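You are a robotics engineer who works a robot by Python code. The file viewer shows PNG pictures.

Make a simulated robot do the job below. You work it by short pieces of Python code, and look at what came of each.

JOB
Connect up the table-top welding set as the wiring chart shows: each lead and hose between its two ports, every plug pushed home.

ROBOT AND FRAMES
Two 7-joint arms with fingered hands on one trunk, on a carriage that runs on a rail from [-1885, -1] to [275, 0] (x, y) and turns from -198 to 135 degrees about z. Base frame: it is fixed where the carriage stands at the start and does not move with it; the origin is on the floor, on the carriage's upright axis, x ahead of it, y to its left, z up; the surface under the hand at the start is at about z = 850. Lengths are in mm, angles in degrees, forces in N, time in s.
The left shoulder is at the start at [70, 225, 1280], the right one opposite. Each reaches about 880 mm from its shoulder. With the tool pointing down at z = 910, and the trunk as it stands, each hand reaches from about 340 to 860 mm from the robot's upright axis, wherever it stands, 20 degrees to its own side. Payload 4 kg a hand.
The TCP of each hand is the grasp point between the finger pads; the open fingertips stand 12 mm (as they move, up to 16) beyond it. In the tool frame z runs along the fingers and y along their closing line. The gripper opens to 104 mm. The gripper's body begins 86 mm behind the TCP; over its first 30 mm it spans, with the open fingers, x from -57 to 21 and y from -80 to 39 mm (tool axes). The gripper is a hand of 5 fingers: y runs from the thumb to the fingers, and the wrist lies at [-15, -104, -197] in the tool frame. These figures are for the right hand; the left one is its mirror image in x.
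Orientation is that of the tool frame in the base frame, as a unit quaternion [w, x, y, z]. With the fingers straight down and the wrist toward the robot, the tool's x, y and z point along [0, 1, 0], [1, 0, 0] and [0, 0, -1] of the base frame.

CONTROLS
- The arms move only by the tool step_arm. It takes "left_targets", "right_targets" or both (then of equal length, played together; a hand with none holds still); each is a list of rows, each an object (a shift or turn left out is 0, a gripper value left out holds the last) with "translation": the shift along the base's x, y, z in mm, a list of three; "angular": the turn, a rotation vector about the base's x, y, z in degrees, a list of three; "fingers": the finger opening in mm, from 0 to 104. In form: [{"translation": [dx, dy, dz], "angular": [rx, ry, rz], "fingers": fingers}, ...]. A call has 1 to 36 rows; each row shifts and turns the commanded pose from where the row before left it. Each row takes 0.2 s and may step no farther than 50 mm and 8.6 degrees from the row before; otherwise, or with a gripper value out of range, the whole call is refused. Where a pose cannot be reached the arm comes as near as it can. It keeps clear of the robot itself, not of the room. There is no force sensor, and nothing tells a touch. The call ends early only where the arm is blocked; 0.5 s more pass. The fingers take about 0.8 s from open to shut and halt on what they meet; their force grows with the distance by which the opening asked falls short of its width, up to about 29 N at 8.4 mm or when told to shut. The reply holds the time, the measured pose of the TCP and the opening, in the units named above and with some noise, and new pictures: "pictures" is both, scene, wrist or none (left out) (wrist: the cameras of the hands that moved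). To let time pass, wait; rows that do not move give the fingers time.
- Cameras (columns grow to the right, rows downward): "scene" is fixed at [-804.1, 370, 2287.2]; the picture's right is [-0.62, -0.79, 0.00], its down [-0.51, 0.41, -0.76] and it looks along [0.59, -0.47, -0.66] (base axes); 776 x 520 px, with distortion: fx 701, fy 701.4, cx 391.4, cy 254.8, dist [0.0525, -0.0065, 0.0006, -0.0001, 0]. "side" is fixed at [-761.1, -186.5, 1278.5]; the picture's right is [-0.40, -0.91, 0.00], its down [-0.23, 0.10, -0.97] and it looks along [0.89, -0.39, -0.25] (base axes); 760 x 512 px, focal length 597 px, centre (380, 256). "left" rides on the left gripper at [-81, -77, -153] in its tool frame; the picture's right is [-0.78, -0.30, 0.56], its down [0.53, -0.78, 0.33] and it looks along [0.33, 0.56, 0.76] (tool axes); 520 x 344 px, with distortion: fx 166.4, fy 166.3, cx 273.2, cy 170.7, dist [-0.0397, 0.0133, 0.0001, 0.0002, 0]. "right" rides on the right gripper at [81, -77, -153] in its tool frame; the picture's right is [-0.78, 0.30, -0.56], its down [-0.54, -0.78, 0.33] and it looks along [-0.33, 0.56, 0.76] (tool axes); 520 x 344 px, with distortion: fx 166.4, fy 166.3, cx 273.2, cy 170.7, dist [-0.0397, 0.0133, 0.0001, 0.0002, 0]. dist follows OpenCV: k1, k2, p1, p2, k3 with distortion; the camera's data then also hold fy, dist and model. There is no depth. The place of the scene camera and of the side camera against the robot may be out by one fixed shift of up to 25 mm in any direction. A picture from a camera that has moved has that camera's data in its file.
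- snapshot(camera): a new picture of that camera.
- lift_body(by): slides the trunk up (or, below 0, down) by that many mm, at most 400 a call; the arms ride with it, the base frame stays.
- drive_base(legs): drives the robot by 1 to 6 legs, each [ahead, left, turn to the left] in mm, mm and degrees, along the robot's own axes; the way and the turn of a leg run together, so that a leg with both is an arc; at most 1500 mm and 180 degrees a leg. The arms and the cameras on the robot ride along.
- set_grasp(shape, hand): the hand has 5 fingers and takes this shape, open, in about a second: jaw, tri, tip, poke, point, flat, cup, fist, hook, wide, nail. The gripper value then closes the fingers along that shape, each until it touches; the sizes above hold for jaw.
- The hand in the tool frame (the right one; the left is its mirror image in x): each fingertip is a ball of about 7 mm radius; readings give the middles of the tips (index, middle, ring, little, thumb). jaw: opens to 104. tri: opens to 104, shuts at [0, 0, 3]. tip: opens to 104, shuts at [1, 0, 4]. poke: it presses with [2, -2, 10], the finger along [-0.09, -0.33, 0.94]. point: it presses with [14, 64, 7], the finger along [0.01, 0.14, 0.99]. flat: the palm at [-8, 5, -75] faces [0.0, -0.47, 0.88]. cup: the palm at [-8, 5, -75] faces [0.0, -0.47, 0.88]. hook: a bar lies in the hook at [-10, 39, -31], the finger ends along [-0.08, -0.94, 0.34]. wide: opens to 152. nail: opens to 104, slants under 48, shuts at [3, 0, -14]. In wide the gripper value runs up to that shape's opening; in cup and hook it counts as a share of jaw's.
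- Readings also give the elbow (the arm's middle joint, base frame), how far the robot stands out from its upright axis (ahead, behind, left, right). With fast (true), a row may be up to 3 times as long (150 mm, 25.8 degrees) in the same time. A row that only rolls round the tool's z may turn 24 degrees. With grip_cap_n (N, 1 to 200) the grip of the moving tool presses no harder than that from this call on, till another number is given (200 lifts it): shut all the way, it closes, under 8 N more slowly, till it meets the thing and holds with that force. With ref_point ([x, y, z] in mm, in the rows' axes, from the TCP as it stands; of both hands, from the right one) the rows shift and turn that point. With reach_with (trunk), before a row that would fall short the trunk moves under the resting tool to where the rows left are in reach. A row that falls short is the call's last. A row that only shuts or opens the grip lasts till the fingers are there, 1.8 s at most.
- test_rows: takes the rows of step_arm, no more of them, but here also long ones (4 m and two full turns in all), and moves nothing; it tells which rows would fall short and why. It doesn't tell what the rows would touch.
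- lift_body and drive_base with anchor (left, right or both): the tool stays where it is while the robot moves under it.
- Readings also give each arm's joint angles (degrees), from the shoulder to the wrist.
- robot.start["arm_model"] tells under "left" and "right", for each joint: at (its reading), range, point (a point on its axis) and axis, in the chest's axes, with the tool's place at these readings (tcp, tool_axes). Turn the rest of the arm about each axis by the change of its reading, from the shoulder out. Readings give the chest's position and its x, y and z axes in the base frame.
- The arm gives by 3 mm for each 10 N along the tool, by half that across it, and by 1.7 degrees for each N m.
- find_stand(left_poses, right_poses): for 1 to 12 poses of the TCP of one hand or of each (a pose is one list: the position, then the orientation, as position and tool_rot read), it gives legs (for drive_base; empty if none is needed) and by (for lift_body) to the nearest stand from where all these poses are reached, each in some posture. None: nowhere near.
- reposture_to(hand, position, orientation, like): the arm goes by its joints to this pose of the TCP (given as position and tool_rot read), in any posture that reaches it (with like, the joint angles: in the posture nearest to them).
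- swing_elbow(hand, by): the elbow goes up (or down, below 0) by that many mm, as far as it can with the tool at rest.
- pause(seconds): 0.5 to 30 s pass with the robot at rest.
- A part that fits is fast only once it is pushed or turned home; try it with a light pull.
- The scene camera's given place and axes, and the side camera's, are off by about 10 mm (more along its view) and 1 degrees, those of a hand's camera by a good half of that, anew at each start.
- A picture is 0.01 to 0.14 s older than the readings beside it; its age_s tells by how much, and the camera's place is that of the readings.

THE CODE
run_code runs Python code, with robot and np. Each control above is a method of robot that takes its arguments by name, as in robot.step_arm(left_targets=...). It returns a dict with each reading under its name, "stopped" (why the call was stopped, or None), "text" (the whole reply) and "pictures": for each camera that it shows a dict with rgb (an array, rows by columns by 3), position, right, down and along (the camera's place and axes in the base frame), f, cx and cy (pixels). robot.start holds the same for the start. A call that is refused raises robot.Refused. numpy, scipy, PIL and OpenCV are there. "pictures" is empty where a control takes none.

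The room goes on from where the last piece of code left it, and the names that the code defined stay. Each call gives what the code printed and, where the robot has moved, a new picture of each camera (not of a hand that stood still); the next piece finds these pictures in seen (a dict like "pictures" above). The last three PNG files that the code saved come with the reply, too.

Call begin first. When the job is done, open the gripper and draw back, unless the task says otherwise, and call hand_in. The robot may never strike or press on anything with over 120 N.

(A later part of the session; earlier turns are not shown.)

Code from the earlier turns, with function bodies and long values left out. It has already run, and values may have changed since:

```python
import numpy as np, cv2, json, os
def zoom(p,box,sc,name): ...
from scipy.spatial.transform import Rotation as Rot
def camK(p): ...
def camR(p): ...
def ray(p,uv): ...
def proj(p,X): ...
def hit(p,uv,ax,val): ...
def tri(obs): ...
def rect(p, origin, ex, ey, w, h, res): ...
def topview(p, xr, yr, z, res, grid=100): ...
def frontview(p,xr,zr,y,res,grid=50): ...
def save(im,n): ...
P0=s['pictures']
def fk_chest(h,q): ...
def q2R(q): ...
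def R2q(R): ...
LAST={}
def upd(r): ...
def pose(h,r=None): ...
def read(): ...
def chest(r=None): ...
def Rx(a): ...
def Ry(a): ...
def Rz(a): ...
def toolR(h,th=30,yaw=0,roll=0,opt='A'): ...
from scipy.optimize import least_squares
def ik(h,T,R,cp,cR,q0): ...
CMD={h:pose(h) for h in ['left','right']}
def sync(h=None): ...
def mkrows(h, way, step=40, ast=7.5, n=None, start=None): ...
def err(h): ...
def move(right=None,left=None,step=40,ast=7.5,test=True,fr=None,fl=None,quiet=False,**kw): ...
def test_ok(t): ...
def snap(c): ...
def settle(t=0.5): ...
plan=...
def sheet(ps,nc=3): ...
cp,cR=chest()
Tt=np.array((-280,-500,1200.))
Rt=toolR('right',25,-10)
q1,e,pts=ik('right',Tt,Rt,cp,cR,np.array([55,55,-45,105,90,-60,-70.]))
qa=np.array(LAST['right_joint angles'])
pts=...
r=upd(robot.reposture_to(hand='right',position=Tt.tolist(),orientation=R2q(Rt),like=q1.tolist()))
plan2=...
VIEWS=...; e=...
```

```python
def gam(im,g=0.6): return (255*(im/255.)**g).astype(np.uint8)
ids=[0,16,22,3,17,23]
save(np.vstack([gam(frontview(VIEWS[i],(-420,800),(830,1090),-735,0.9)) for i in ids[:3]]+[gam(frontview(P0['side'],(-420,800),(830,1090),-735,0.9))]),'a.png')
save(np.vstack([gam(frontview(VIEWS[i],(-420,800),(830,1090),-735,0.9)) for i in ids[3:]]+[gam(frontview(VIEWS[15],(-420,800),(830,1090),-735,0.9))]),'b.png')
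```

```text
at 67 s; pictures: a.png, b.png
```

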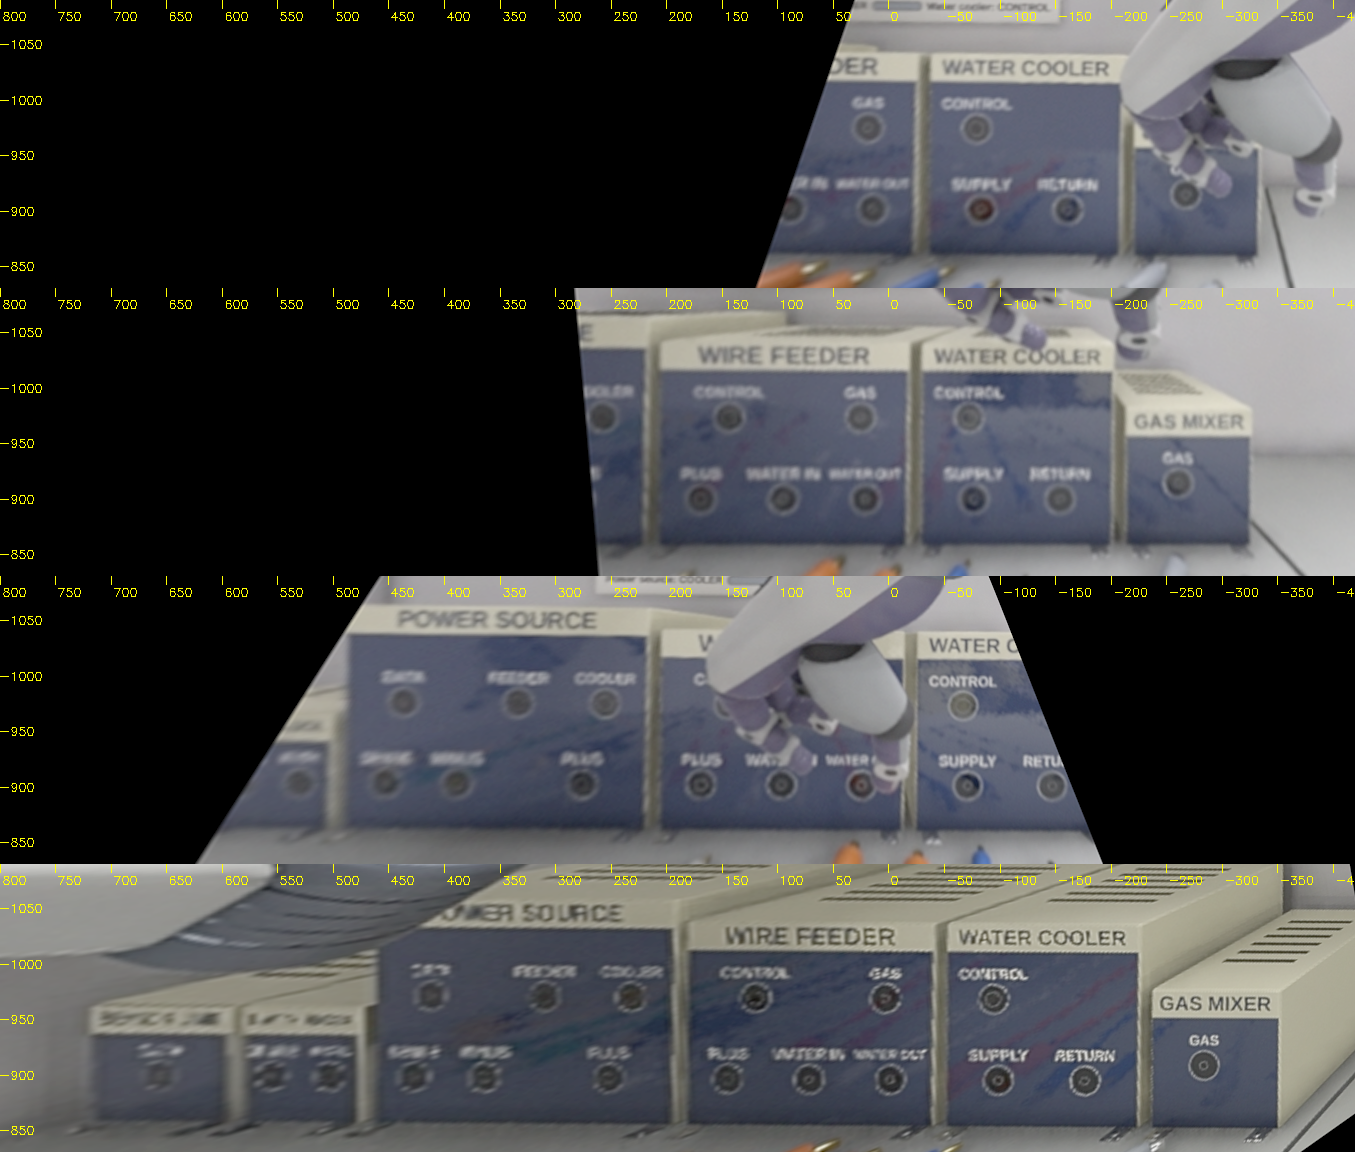

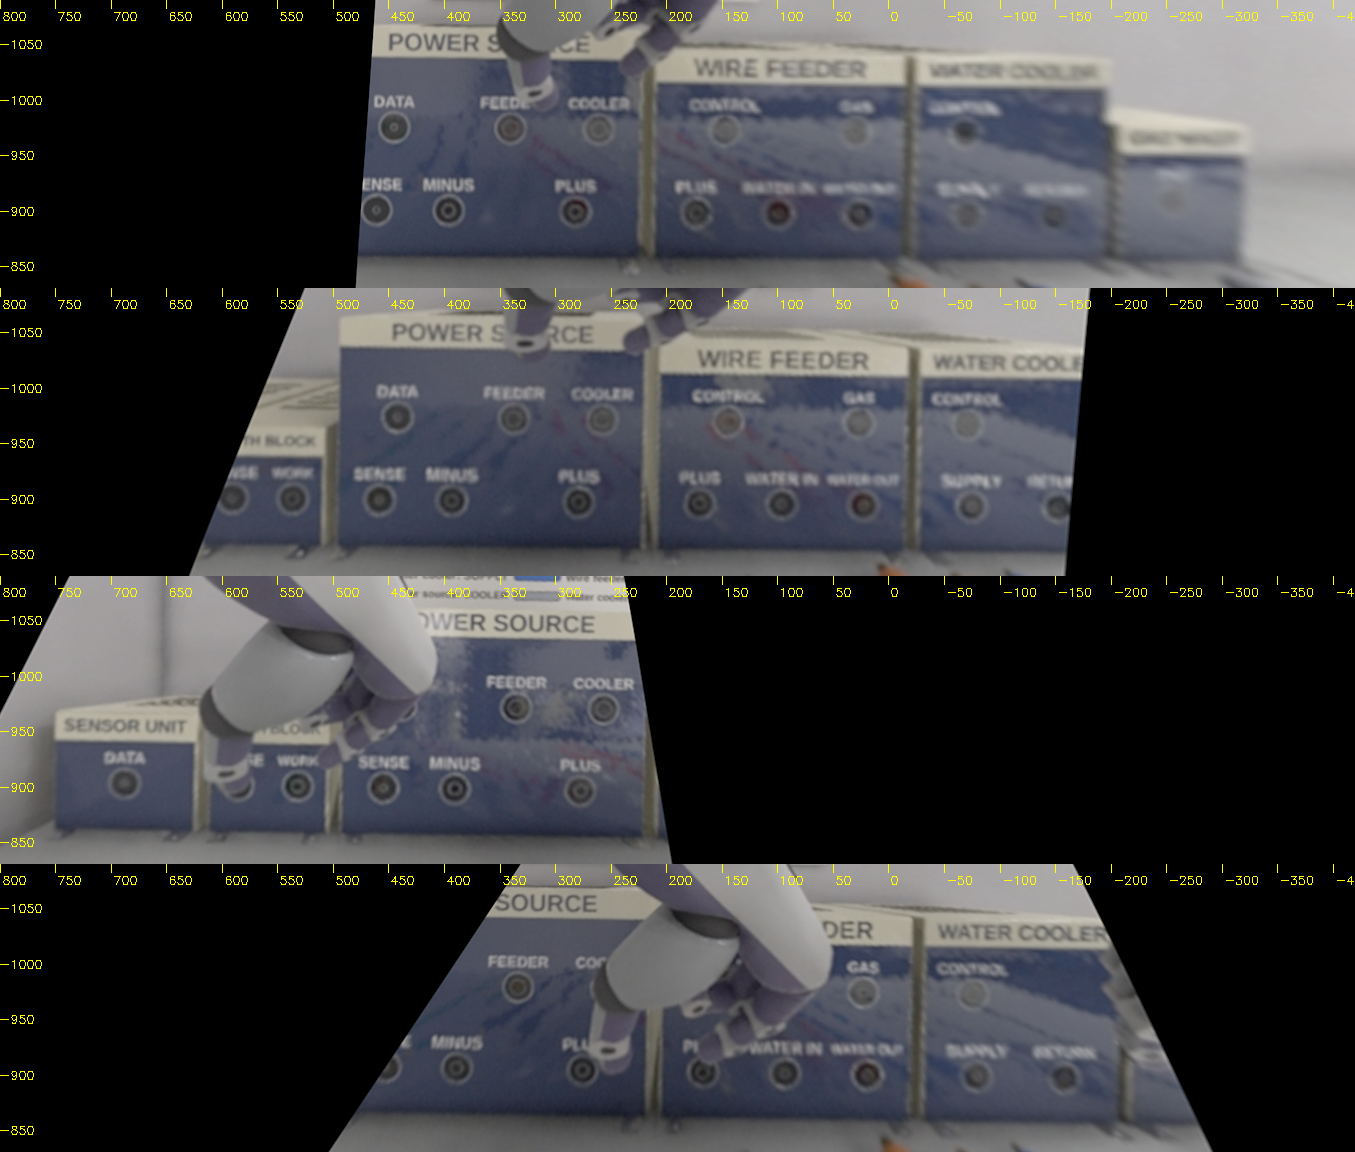

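```python
PORT0={'SU_DATA':(688,902),'EB_SENSE':(588,901),'EB_WORK':(534,901),'PS_SENSE':(457,901),'PS_MINUS':(392,901),'PS_PLUS':(278,901),'PS_DATA':(440,975),'PS_FEEDER':(336,975),'PS_COOLER':(257,975),
'WF_PLUS':(169,901),'WF_WIN':(95,901),'WF_WOUT':(22,901),'WF_CONTROL':(144,975),'WF_GAS':(25,975),'WC_SUPPLY':(-76,901),'WC_RETURN':(-154,901),'WC_CONTROL':(-72,975),'GM_GAS':(-261,915)}
PORT={k:np.array([v[0],-735.,v[1]]) for k,v in PORT0.items()}
HM={}
m=np.zeros((344,520),np.uint8)
cv2.fillPoly(m,[np.array([(252,215),(270,178),(285,155),(325,128),(352,130),(400,165),(470,200),(520,200),(520,344),(395,344),(390,300),(345,250),(300,255),(255,240)])],1)
HM['right']=m
m=np.zeros((344,520),np.uint8)
cv2.fillPoly(m,[np.array([(298,218),(278,178),(262,150),(222,120),(192,122),(140,148),(60,190),(0,182),(0,344),(135,344),(140,305),(205,240),(250,258),(295,245)])],1)
HM['left']=m
def ringker(R,res,sig):
    n=int((R+3.2*sig)/res)+2; yy,xx=np.mgrid[-n:n+1,-n:n+1]*res; d=(np.hypot(xx,yy)-R)/sig
    k=(1-d*d)*np.exp(-d*d/2); k/=np.maximum(np.hypot(xx,yy),1); return (k-k.mean()*0).astype(np.float32)
def findring(p,X,search=10,R=13.0,res=0.33):
    uv=proj(p,X); H,W=p['rgb'].shape[:2]
    ang=np.linspace(0,2*np.pi,24,endpoint=False); ru=proj(p,X+(R+3)*np.c_[np.cos(ang),0*ang,np.sin(ang)])
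    if np.isnan(ru).any() or ru.min()<2 or ru[:,0].max()>W-3 or ru[:,1].max()>H-3: return None
    if p.get('cam') in HM and HM[p['cam']][ru[:,1].astype(int),ru[:,0].astype(int)].any(): return None
    J=np.c_[proj(p,X+[1,0,0])-uv,proj(p,X+[0,0,1])-uv]; sv=np.linalg.svd(J)[1]
    if sv[1]<0.28: return None
    sig=max(1.3,0.9/sv.mean())
    k=ringker(R,res,sig); n=k.shape[0]//2+int(search/res)
    im=rect(p,X+np.array([n*res,0,n*res]),(-1,0,0),(0,0,-1),2*n+1,2*n+1,res).astype(np.float32)[...,:2].mean(2)
    im=np.log(im+20)
    sc=cv2.matchTemplate(im,k,cv2.TM_CCOEFF_NORMED)
    j,i=np.unravel_index(sc.argmax(),sc.shape)
    if min(i,j)<1 or max(i,j)>sc.shape[0]-2: return None
    di=0.5*(sc[j,i-1]-sc[j,i+1])/(sc[j,i-1]-2*sc[j,i]+sc[j,i+1]); dj=0.5*(sc[j-1,i]-sc[j+1,i])/(sc[j-1,i]-2*sc[j,i]+sc[j+1,i])
    c=sc.shape[0]//2
    Y=X+np.array([-(i+di-c)*res,0,-(j+dj-c)*res])
    return dict(uv=proj(p,Y),X=Y,score=float(sc[j,i]),sv=sv)
# ring radius
for R in [12,12.5,13,13.5,14]:
    print(R,[round(findring(VIEWS[i],PORT[k],R=R)['score'],3) for i,k in [(3,'PS_MINUS'),(23,'PS_MINUS'),(22,'WC_SUPPLY'),(0,'WC_RETURN'),(23,'PS_FEEDER')]])
OBS=[]
for i,p in enumerate(VIEWS):
    o=[]
    for k,X in PORT.items():
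        f=findring(p,X,search=12)
        if f: OBS.append((i,k,f)); o.append(f"{k}:{f['X'][0]-X[0]:.0f},{f['X'][2]-X[2]:.0f}({f['score']:.2f})")
    print(i,' '.join(o))
```

```text
12 [0.355, 0.393, 0.449, 0.435, 0.275]
12.5 [0.511, 0.495, 0.481, 0.463, 0.378]
13 [0.566, 0.534, 0.453, 0.459, 0.434]
13.5 [0.546, 0.489, 0.356, 0.398, 0.402]
14 [0.431, 0.405, 0.244, 0.326, 0.328]
0 WF_WOUT:-7,1(0.50) WF_GAS:-6,-0(0.53) WC_SUPPLY:-7,0(0.44) WC_RETURN:-7,-0(0.46) WC_CONTROL:-7,-1(0.55)
1 EB_SENSE:0,2(0.52) PS_PLUS:2,-3(0.50) PS_COOLER:2,-3(0.34) WF_PLUS:3,-5(0.42) WF_WIN:3,-6(0.41) WF_CONTROL:2,-5(0.33)
2 WF_WOUT:-3,-1(0.42) WF_GAS:-2,-2(0.40) WC_SUPPLY:-3,-1(0.51) WC_RETURN:-4,-1(0.53) WC_CONTROL:-3,-2(0.49) GM_GAS:-3,0(0.54)
3 PS_MINUS:5,-0(0.57) PS_PLUS:4,-2(0.58) PS_DATA:6,1(0.53) PS_COOLER:4,-1(0.43) WF_PLUS:4,-3(0.46) WF_WIN:5,-4(0.41) WF_CONTROL:4,-3(0.36) WF_GAS:5,-5(0.23)
4 WF_GAS:-7,8(0.46) WC_SUPPLY:-6,9(0.36) WC_CONTROL:-7,7(0.46)
5 WF_CONTROL:4,8(0.30)
6 WC_RETURN:-4,0(0.38)
7 EB_WORK:5,7(0.40) PS_SENSE:6,6(0.53) PS_DATA:7,6(0.57)
8 
9 EB_SENSE:7,8(0.43) EB_WORK:7,8(0.63)
10 WF_WIN:-6,7(0.41) WF_WOUT:-6,7(0.47) WF_GAS:-5,6(0.58) WC_SUPPLY:-4,6(0.50) WC_CONTROL:-5,5(0.62)
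11 EB_WORK:-6,10(0.62) PS_SENSE:-5,8(0.52) PS_DATA:-4,7(0.52) WF_PLUS:-0,2(0.46) WF_WIN:0,1(0.47) WF_WOUT:-0,-0(0.37) WF_CONTROL:-1,2(0.47) WF_GAS:0,-1(0.43)
12 GM_GAS:-4,7(0.54)
13 PS_FEEDER:-11,-6(0.13)
14 PS_COOLER:-5,1(0.39) WF_PLUS:-3,2(0.43) WF_WIN:-2,1(0.52) WF_WOUT:-2,2(0.58) WF_CONTROL:-4,1(0.44) GM_GAS:4,1(0.53)
15 PS_MINUS:-3,5(0.55) PS_FEEDER:-2,4(0.55) WF_WIN:-1,1(0.57) WF_WOUT:-2,-1(0.63) WF_GAS:-2,-1(0.52) WC_SUPPLY:-3,-3(0.38) WC_RETURN:-4,-4(0.40) WC_CONTROL:-3,-2(0.36)
16 WF_PLUS:1,-2(0.42) WF_WIN:0,-1(0.47) WF_WOUT:-1,-1(0.49) WF_CONTROL:0,-2(0.39) WF_GAS:1,-2(0.48) WC_SUPPLY:-0,-1(0.42) WC_RETURN:0,-2(0.48) WC_CONTROL:0,-2(0.44) GM_GAS:1,-1(0.49)
17 EB_WORK:3,-1(0.60) PS_SENSE:2,-2(0.53) PS_MINUS:2,-3(0.50) PS_PLUS:1,-4(0.53) PS_DATA:3,-1(0.53) PS_FEEDER:2,-3(0.43) PS_COOLER:1,-4(0.49) WF_PLUS:2,-5(0.50) WF_WIN:2,-6(0.49) WF_WOUT:1,-7(0.49) WF_CONTROL:1,-5(0.51) WF_GAS:2,-7(0.41) WC_SUPPLY:2,-8(0.43) WC_CONTROL:2,-8(0.35)
18 
19 PS_MINUS:-7,-1(0.13) PS_FEEDER:-4,-6(0.10)
20 PS_PLUS:-3,2(0.43) PS_COOLER:-2,1(0.42) WF_PLUS:-1,2(0.56) WF_WIN:-0,2(0.51) WF_WOUT:1,1(0.57) WF_CONTROL:-1,0(0.51) WC_RETURN:5,1(0.56)
21 SU_DATA:0,4(0.58) PS_MINUS:-1,-0(0.55) PS_PLUS:-0,-2(0.50) PS_FEEDER:-0,-1(0.44) PS_COOLER:0,-2(0.45) WF_PLUS:1,-4(0.49)
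22 PS_PLUS:-2,1(0.45) PS_FEEDER:-2,0(0.33) PS_COOLER:-1,0(0.40) WF_PLUS:1,1(0.46) WC_SUPPLY:6,0(0.45) WC_CONTROL:6,-2(0.53)
23 SU_DATA:0,1(0.53) PS_SENSE:-2,-1(0.57) PS_MINUS:-1,-2(0.53) PS_PLUS:0,-4(0.48) PS_FEEDER:-0,-3(0.43) PS_COOLER:0,-5(0.59)
at 67 s; pictures: none, as the robot has not moved
```

```python
CAL={c:np.zeros(9) for c in ['left','right','side','scene']}
def orth(p):
    U,S,Vt=np.linalg.svd(camR(p)); return U@Vt
def apply(p,c,dv=None):
    # c: rot(deg, cam axes), shift(mm, cam axes), df%, dcx, dcy
    R=orth(p); q=dict(p)
    pos=np.array(p['position'],float)+R.T@c[3:6]
    R2=Rot.from_rotvec(np.radians(c[:3])).as_matrix().T@R
    if dv is not None:
        pos=pos+dv[3:6]; R2=R2@Rot.from_rotvec(np.radians(dv[:3])).as_matrix().T
    q['position']=pos;q['right'],q['down'],q['along']=R2
    q['f']=p['f']*(1+c[6]/100);q['fy']=p.get('fy',p['f'])*(1+c[6]/100);q['cx']=p['cx']+c[7];q['cy']=p['cy']+c[8]
    return q
def cal(p): return apply(p,CAL[p['cam']])
def bundle(OBS,VIEWS,PTS,cams=('left','right'),intr=0.01,pv=(0.08,0.4),verbose=True):
    keys=sorted({k for _,k,_ in OBS}); vi=sorted({i for i,_,_ in OBS})
    nc=9*len(cams); nk=3*len(keys)
    byv={i:[(keys.index(k),f) for j,k,f in OBS if j==i] for i in vi}
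    def unpack(x): return {c:x[9*a:9*a+9] for a,c in enumerate(cams)}, x[nc:nc+nk].reshape(-1,3), x[nc+nk:].reshape(-1,6)
    def res(x,split=False):
        C,X,DV=unpack(x); out=[]
        for a,i in enumerate(vi):
            p=VIEWS[i]; q=apply(p,C[p['cam']],DV[a])
            idx=[k for k,_ in byv[i]]; uv=np.array([f['uv'] for _,f in byv[i]])
            out.append(((proj(q,X[idx])-uv)/0.2).ravel())
        out=np.concatenate(out)
        if split: return out*0.2
        pr=[C[c]/np.array([1.5,1.5,1.5,15,15,15,intr,intr*2,intr*2]) for c in cams]
        pd=[DV[a]/np.array([pv[0]]*3+[pv[1]]*3)*(1 if VIEWS[i]['cam'] in('left','right') else 100) for a,i in enumerate(vi)]
        return np.concatenate([out]+pr+pd)
    x0=np.r_[np.concatenate([CAL[c] for c in cams]),np.concatenate([PTS[k] for k in keys]),np.zeros(6*len(vi))]
    o=least_squares(res,x0,loss='soft_l1',f_scale=2.0,x_scale='jac')
    C,X,DV=unpack(o.x); rr=res(o.x,True).reshape(-1,2)
    sd=np.sqrt(np.diag(np.linalg.inv(o.jac.T@o.jac)))
    if verbose:
        print('rms px',np.sqrt((rr**2).mean()).round(3),'max',np.abs(rr).max().round(2),'n',len(rr),'view noise',np.round(DV.std(0),3).tolist())
        for a,c in enumerate(cams): print(c,np.round(C[c],2).tolist(),'sd',np.round(sd[9*a:9*a+9],2).tolist())
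        for a,k in enumerate(keys): print(k,X[a],sd[nc+3*a:nc+3*a+3])
    return C,dict(zip(keys,X)),DV,rr
good=[o for o in OBS if o[2]['score']>0.32]
C,X,DV,rr=bundle(good,VIEWS,PORT)
```

```text
rms px 0.065 max 0.18 n 109 view noise [0.041, 0.037, 0.038, 0.175, 0.109, 0.21]
left [0.55, -0.34, -0.79, -0.25, 7.85, 11.87, -0.0, 0.0, 0.0] sd [0.09, 0.17, 0.08, 0.91, 1.0, 0.72, 0.01, 0.02, 0.02]
right [-0.84, 0.54, -0.26, -1.48, 1.37, 3.1, -0.0, -0.0, -0.0] sd [0.09, 0.18, 0.09, 1.01, 1.06, 0.69, 0.01, 0.02, 0.02]
EB_SENSE [ 591.8 -750.7  897.1] [1.3 2.  1.6]
EB_WORK [ 537.8 -751.8  896.6] [1.1 1.1 1.1]
GM_GAS [-270.1 -750.6  911.2] [1.  1.2 1. ]
PS_COOLER [ 259.9 -750.2  971.9] [0.9 0.8 0.8]
PS_DATA [ 445.8 -752.8  970.9] [1.1 1.4 0.9]
PS_FEEDER [ 339.8 -750.4  971.8] [0.9 0.9 0.8]
PS_MINUS [ 394.9 -751.4  896.4] [1.  1.  0.9]
PS_PLUS [ 280.  -750.7  896.5] [0.9 0.8 0.8]
PS_SENSE [ 460.4 -752.3  896. ] [1.  1.2 1. ]
SU_DATA [ 696.7 -751.6  896.8] [5.3 6.1 2.7]
WC_CONTROL [ -75.  -750.7  971.5] [0.9 0.8 0.8]
WC_RETURN [-160.1 -750.8  896.1] [0.9 0.9 0.9]
WC_SUPPLY [ -79.8 -750.8  896.3] [0.9 0.8 0.8]
WF_CONTROL [ 145.1 -750.5  971.7] [0.9 0.8 0.8]
WF_GAS [  25.1 -750.8  971.6] [0.9 0.7 0.8]
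WF_PLUS [ 170.1 -750.7  896.4] [0.9 0.8 0.8]
WF_WIN [  95.  -750.8  896.4] [0.9 0.8 0.8]
WF_WOUT [  20.1 -751.1  896.3] [0.9 0.8 0.8]
at 67 s; pictures: none, as the robot has not moved
```

```python
for c in C: CAL[c]=C[c].copy()
PORT.update(X)
def genR(h,tilt,yaw,th=0):
    sg=1 if h=='right' else -1
    return Rx(-tilt)@Rz(sg*yaw)@toolR(h,th)
print(genR('right',35,-90)[:,2])
n0=len(VIEWS)
plan3=[((-100,-640,970),(30,-50),(420,-650,970),(30,-50)),
       ((-150,-660,960),(30,-80),(480,-660,960),(30,-80)),
       ((-60,-670,980),(45,-80),(400,-670,980),(45,-80)),
       ((-100,-680,950),(15,-100),(330,-680,950),(15,-100)),
       ((-160,-690,950),(30,-120),(380,-680,950),(30,-115)),
       ((-130,-690,960),(10,-60),(300,-690,960),(10,-60)),
       ((-170,-690,930),(35,-10),(330,-690,930),(35,-10)),
       ((-120,-690,1000),(40,15),(250,-690,1000),(40,15)),
       ((-200,-660,930),(25,-25),(560,-670,930),(30,-45)),
      ]
for a,b,c,d in plan3:
    for h,T,o in (('right',a,b),('left',c,d)):
        try: move(**{h:(T,genR(h,*o))},quiet=True)
        except RuntimeError as e: print('skip',h,T)
    settle(); print(err('right')[0],err('left')[0],LAST['left_elbow'],LAST['right_elbow'])
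    VIEWS+= [snap('right'),snap('left')]
save(sheet(VIEWS[n0::2]),'a.png');save(sheet(VIEWS[n0+1::2]),'b.png')
```

```text
[ 0.  -0.6 -0.8]
[ 1.4 -0.4 -0.4] [-2.   0.7 -2.7] [534.1, -189.0, 1207.9] [-415.5, -268.1, 1084.4]
[ 1.4 -0.4 -0.6] [-1.  -0.4  0. ] [540.0, -186.4, 1215.7] [-384.4, -232.3, 1033.2]
[-0.7 -1.7 -2.2] [-1.4 -0.4 -0.8] [526.0, -180.6, 1171.9] [-305.4, -227.1, 990.1]
TEST: left hand would fall short: row 3, 4, 5 (row 3: joint 5 at its end (1 is at the shoulder); short by 12.0 mm and 6.0 degrees; another posture of the arm reaches the last pose; with reach_with the robot looks for a place from which the rows are in reach)
left fingertips at the last pose, as now bent (base frame): [[333.0, -707.0, 953.0], [337.0, -663.0, 994.0], [352.0, -655.0, 1000.0], [362.0, -649.0, 1006.0], [324.0, -654.0, 940.0]]
skip left (330, -680, 950)
[ 0.8 -1.4 -0.7] [-0.4 -1.   1.3] [528.2, -177.3, 1169.8] [-280.6, -281.3, 1023.8]
TEST: left hand would fall short: row 5, 6 (row 5: joint 5 at its end (1 is at the shoulder); short by 6.0 mm and 6.0 degrees; another posture of the arm reaches the last pose; with reach_with the robot looks for a place from which the rows are in reach)
left fingertips at the last pose, as now bent (base frame): [[390.0, -704.0, 959.0], [385.0, -650.0, 987.0], [398.0, -638.0, 989.0], [408.0, -629.0, 992.0], [367.0, -660.0, 935.0]]
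skip left (380, -680, 950)
[-0.2 -0.4 -0.3] [-0.6 -0.9  1.4] [528.2, -177.3, 1169.8] [-287.8, -246.9, 995.3]
[-0.9 -0.7  0.1] [-3.7 -1.   0.3] [440.6, -333.0, 1333.4] [-369.9, -311.1, 1094.6]
[ 0.1 -0.5 -0.2] [-2.6  0.8 -0.3] [486.0, -278.6, 1198.3] [-418.7, -284.9, 1106.8]
[-3.  -1.  -1.2] [-1.7  0.4 -1.6] [471.1, -309.9, 1247.2] [-397.4, -332.2, 1149.4]
[ 0.9 -2.  -1.4] [-1.8 -0.5  0.1] [491.1, -250.6, 1164.5] [-444.3, -263.8, 1115.4]
at 97 s; pictures: scene, right, left, side, a.png, b.png
```

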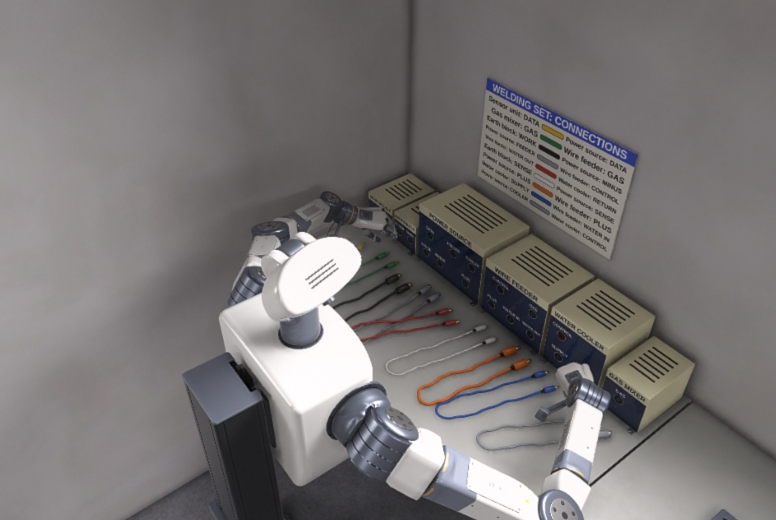

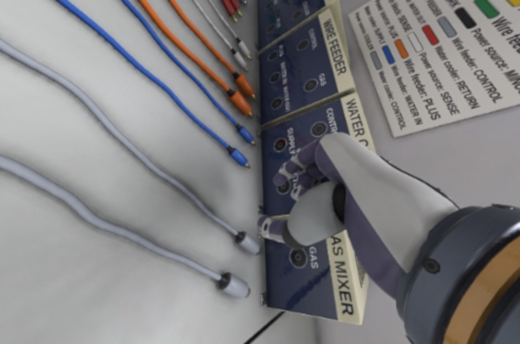

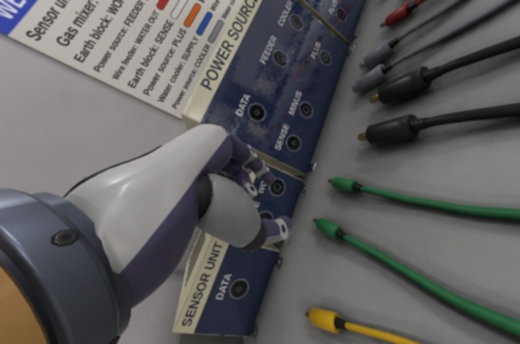

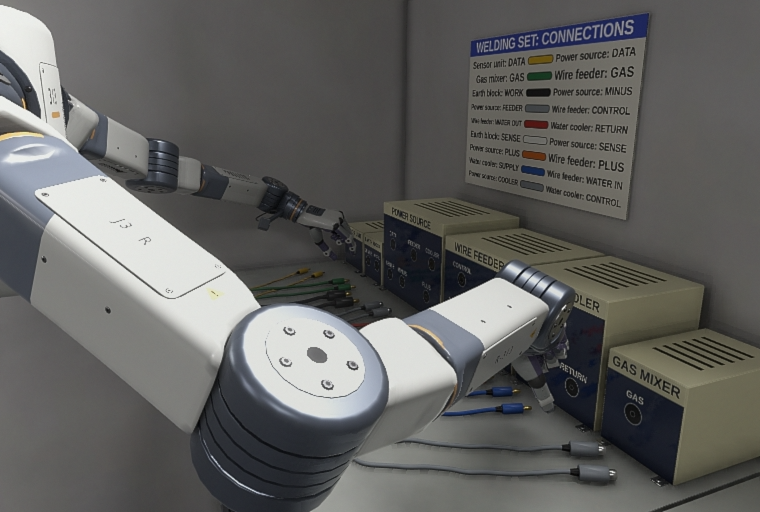

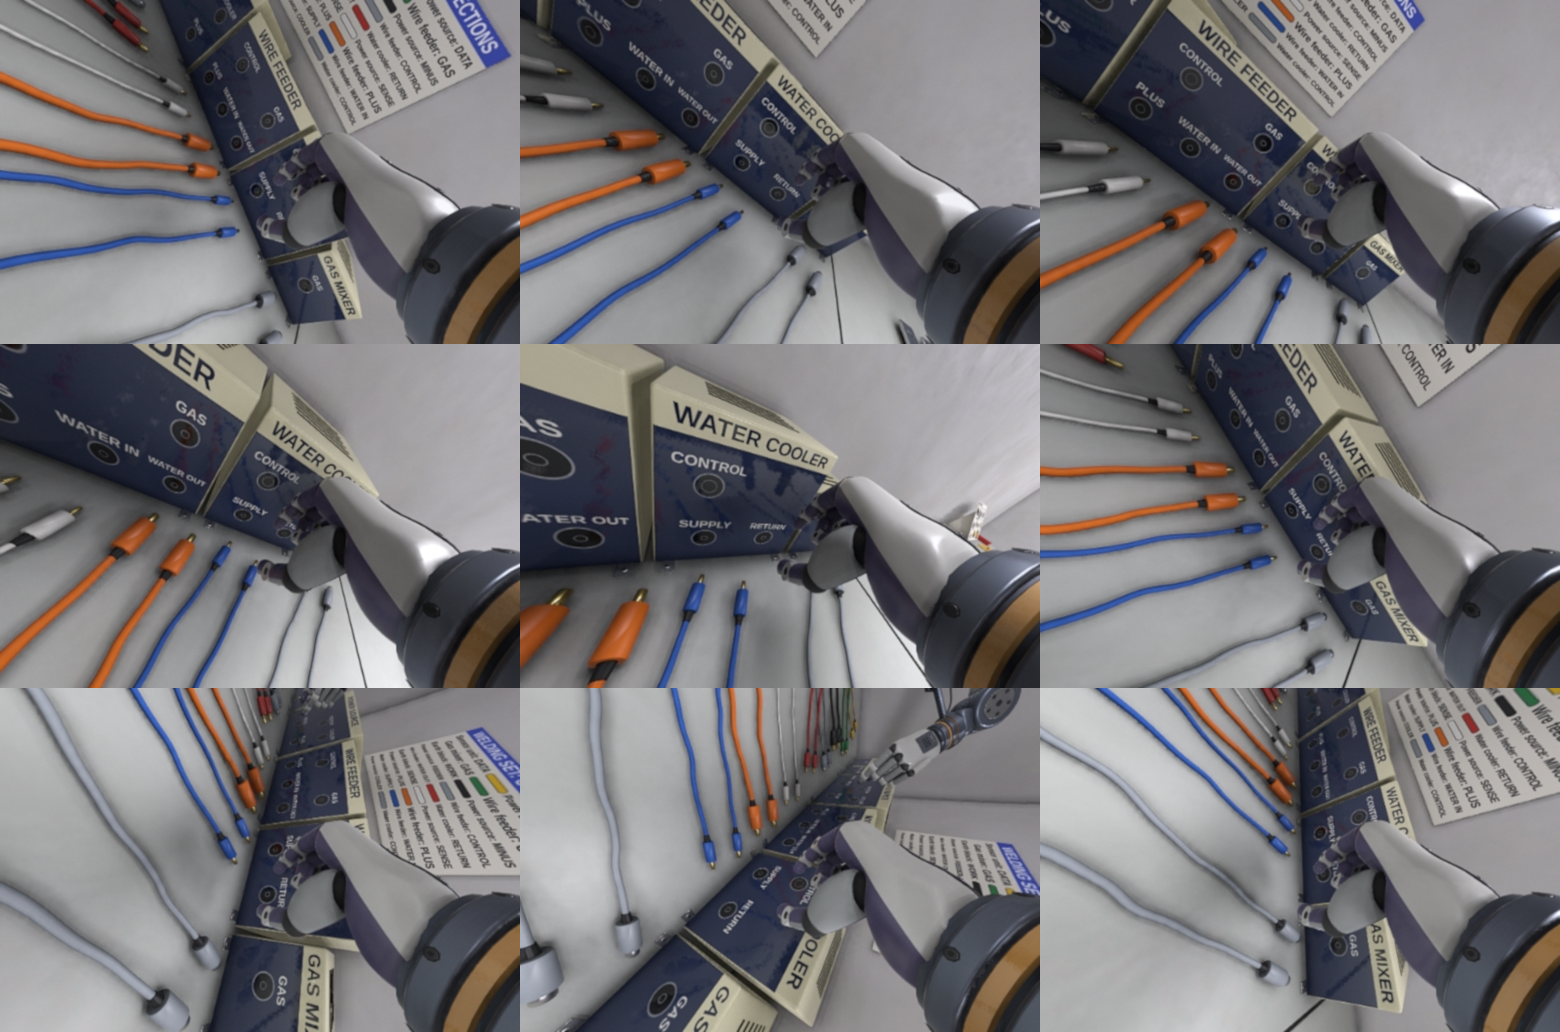

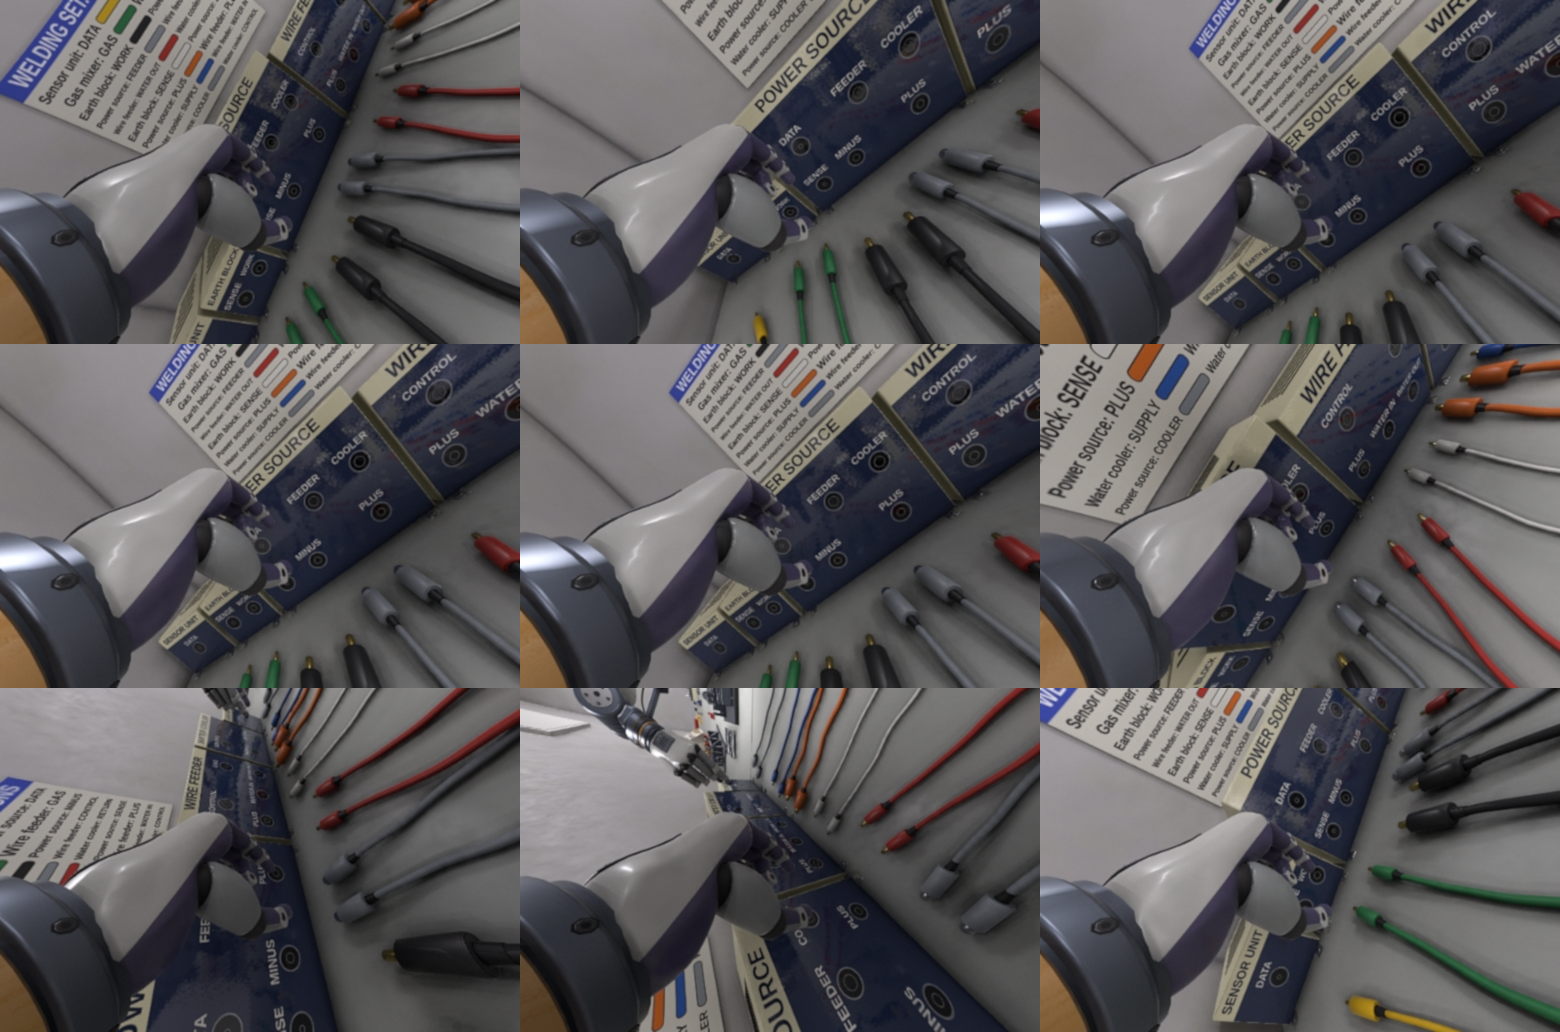

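```python
def raw(c,P):
    p=dict(P[c]); p['cam']=c; return p
FIX=[raw('side',P0),raw('scene',P0)]
# rough start for the fixed cameras from hand-picked ring centres
def roughcal(p,pairs):
    def f(c): 
        q=apply(p,np.r_[c,0,0,0]); return np.r_[np.concatenate([proj(q,PORT[k])-uv for k,uv in pairs]),c/np.array([1,1,1,20,20,20])]
    o=least_squares(f,np.zeros(6)); print(np.round(o.x,2),np.round(o.fun,1)); return np.r_[o.x,0,0,0]
CAL['side']=roughcal(FIX[0],[('GM_GAS',(632.7,413.7)),('WC_RETURN',(571.5,386.7)),('WC_CONTROL',(537.3,318)),('WF_CONTROL',(461.3,279.5)),('WF_PLUS',(453,313)),('PS_DATA',(392.7,243.5)),('EB_WORK',(376.3,265))])
CAL['scene']=roughcal(FIX[1],[('GM_GAS',(619,398)),('WC_RETURN',(584,376)),('WC_CONTROL',(562,336)),('WC_SUPPLY',(559,356))])
ALL=VIEWS+FIX
def detect(ALL,search=4,thr=0.3):
    O=[]
    for i,p in enumerate(ALL):
        q=cal(p)
        for k,X in PORT.items():
            f=findring(q,X,search=search)
            if f and f['score']>thr: O.append((i,k,f))
    return O
OBS=detect(ALL,search=5)
print(len(OBS),[sum(1 for o in OBS if o[0]==i) for i in range(len(ALL))])
C,X,DV,rr=bundle(OBS,ALL,PORT,cams=('left','right','side','scene'))
```

```text
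[ -0.3   0.2  -0.3  -4.4 -14.2  -1.7] [ 0.1 -0.1  0.   0.3 -0.  -0.1 -0.2 -0.6 -0.3 -0.   0.3  0.4  0.1  0.1 -0.3  0.2 -0.3 -0.2 -0.7 -0.1]
[  1.   -0.3  -0.   -3.1 -12.   -3.7] [ 0.5  0.6 -0.9 -0.9  0.1 -0.3  0.2  0.5  1.  -0.3 -0.  -0.2 -0.6 -0.2]
227 [5, 6, 6, 7, 2, 2, 1, 2, 0, 1, 5, 8, 1, 1, 7, 8, 9, 14, 1, 2, 7, 6, 6, 6, 9, 9, 6, 8, 7, 8, 5, 8, 4, 8, 6, 6, 3, 3, 3, 4, 3, 7, 7, 0]
rms px 0.069 max 0.26 n 227 view noise [0.064, 0.036, 0.051, 0.247, 0.287, 0.313]
left [0.57, -0.05, -0.77, -0.92, 8.04, 11.17, -0.0, 0.0, -0.0] sd [0.06, 0.06, 0.05, 0.37, 0.4, 0.39, 0.01, 0.02, 0.02]
right [-0.8, 0.14, -0.13, -0.43, 1.67, 2.24, 0.0, -0.0, -0.0] sd [0.06, 0.07, 0.05, 0.42, 0.42, 0.43, 0.01, 0.02, 0.02]
side [-0.2, 0.16, -0.07, -3.34, -13.6, -4.59, -0.0, 0.0, 0.0] sd [0.18, 0.19, 0.25, 3.95, 3.96, 2.32, 0.01, 0.02, 0.02]
scene [-0.0, -0.0, -0.0, 0.0, -0.0, -0.0, -0.0, -0.0, -0.0] sd [1.5, 1.5, 1.5, 15.0, 15.0, 15.0, 0.01, 0.02, 0.02]
EB_SENSE [ 593.7 -751.8  896.1] [1.1 1.4 0.9]
EB_WORK [ 538.6 -750.8  896.7] [0.6 0.7 0.6]
GM_GAS [-270.9 -749.9  910.3] [0.3 0.5 0.5]
PS_COOLER [ 260.3 -750.5  971.5] [0.3 0.4 0.4]
PS_DATA [ 445.7 -751.1  971.4] [0.4 0.6 0.4]
PS_FEEDER [ 340.3 -750.7  971.4] [0.3 0.4 0.4]
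PS_MINUS [ 395.5 -750.9  896.1] [0.3 0.5 0.4]
PS_PLUS [ 280.4 -750.5  896.2] [0.3 0.4 0.4]
PS_SENSE [ 460.9 -751.2  896. ] [0.4 0.6 0.5]
SU_DATA [ 699.2 -753.3  895.3] [1.  1.  0.7]
WC_CONTROL [ -75.3 -750.3  970.9] [0.3 0.4 0.4]
WC_RETURN [-160.5 -750.1  895.3] [0.3 0.4 0.5]
WC_SUPPLY [ -80.1 -750.1  895.5] [0.3 0.4 0.4]
WF_CONTROL [ 145.1 -750.4  971.2] [0.3 0.4 0.4]
WF_GAS [  24.9 -750.4  971.1] [0.3 0.4 0.4]
WF_PLUS [ 170.2 -750.5  895.8] [0.3 0.4 0.4]
WF_WIN [  95.  -750.3  895.8] [0.3 0.4 0.4]
WF_WOUT [  19.9 -750.3  895.7] [0.2 0.4 0.4]
at 97 s; pictures: none, as the robot has not moved
```

```python
for c in ['left','right','side']: CAL[c]=C[c].copy()
CAL['scene']=np.array([1,-0.3,0,-3.1,-12,-3.7,0,0,0])
PORT.update(X)
def look(p,X,half,n=300,up=(0,0,1),g=0.7):
    # virtual upright camera view centred on X, +-half mm; returns image and mapping
    X=np.array(X,float); d=X-p['position']; d/=np.linalg.norm(d)
    u=np.array(up,float); ex=np.cross(d,u); ex/=np.linalg.norm(ex); ey=np.cross(d,ex)
    res=2*half/n; o=X-ex*half-ey*half
    im=rect(p,o,ex,ey,n,n,res)
    def to(Y):
        Y=np.asarray(Y,float); r=Y-p['position']; Z=p['position']+r*(np.dot(X-p['position'],d)/(r@d))[...,None]
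        return np.stack([(Z-o)@ex/res,(Z-o)@ey/res],-1)
    def frm(ij): return proj(p,o+ex*ij[0]*res+ey*ij[1]*res)
    return gam(im,g).copy(),to,frm
ims=[]
for k in PORT:
    best=max([(o[2]['sv'][1],o[0]) for o in OBS if o[1]==k])
    im=gam(frontview(cal(ALL[best[1]]),(PORT[k][0]-20,PORT[k][0]+20),(PORT[k][2]-20,PORT[k][2]+20),PORT[k][1],0.16,grid=0),0.5)[:248,:248].copy()
    cv2.putText(im,k+' %.1f'%best[0],(2,14),0,0.5,(255,255,0),1); ims.append(im)
save(sheet(ims,6),'a.png')
save(np.vstack([gam(topview(cal(VIEWS[i]),(-380,220),(-760,-580),858,0.4,50),0.8) for i in (10,24,34)]),'b.png')
save(np.vstack([gam(topview(cal(VIEWS[i]),(130,730),(-760,-560),858,0.4,50),0.8) for i in (5,25,41)]),'c.png')
```

```text
at 97 s; pictures: a.png, b.png, c.png
```

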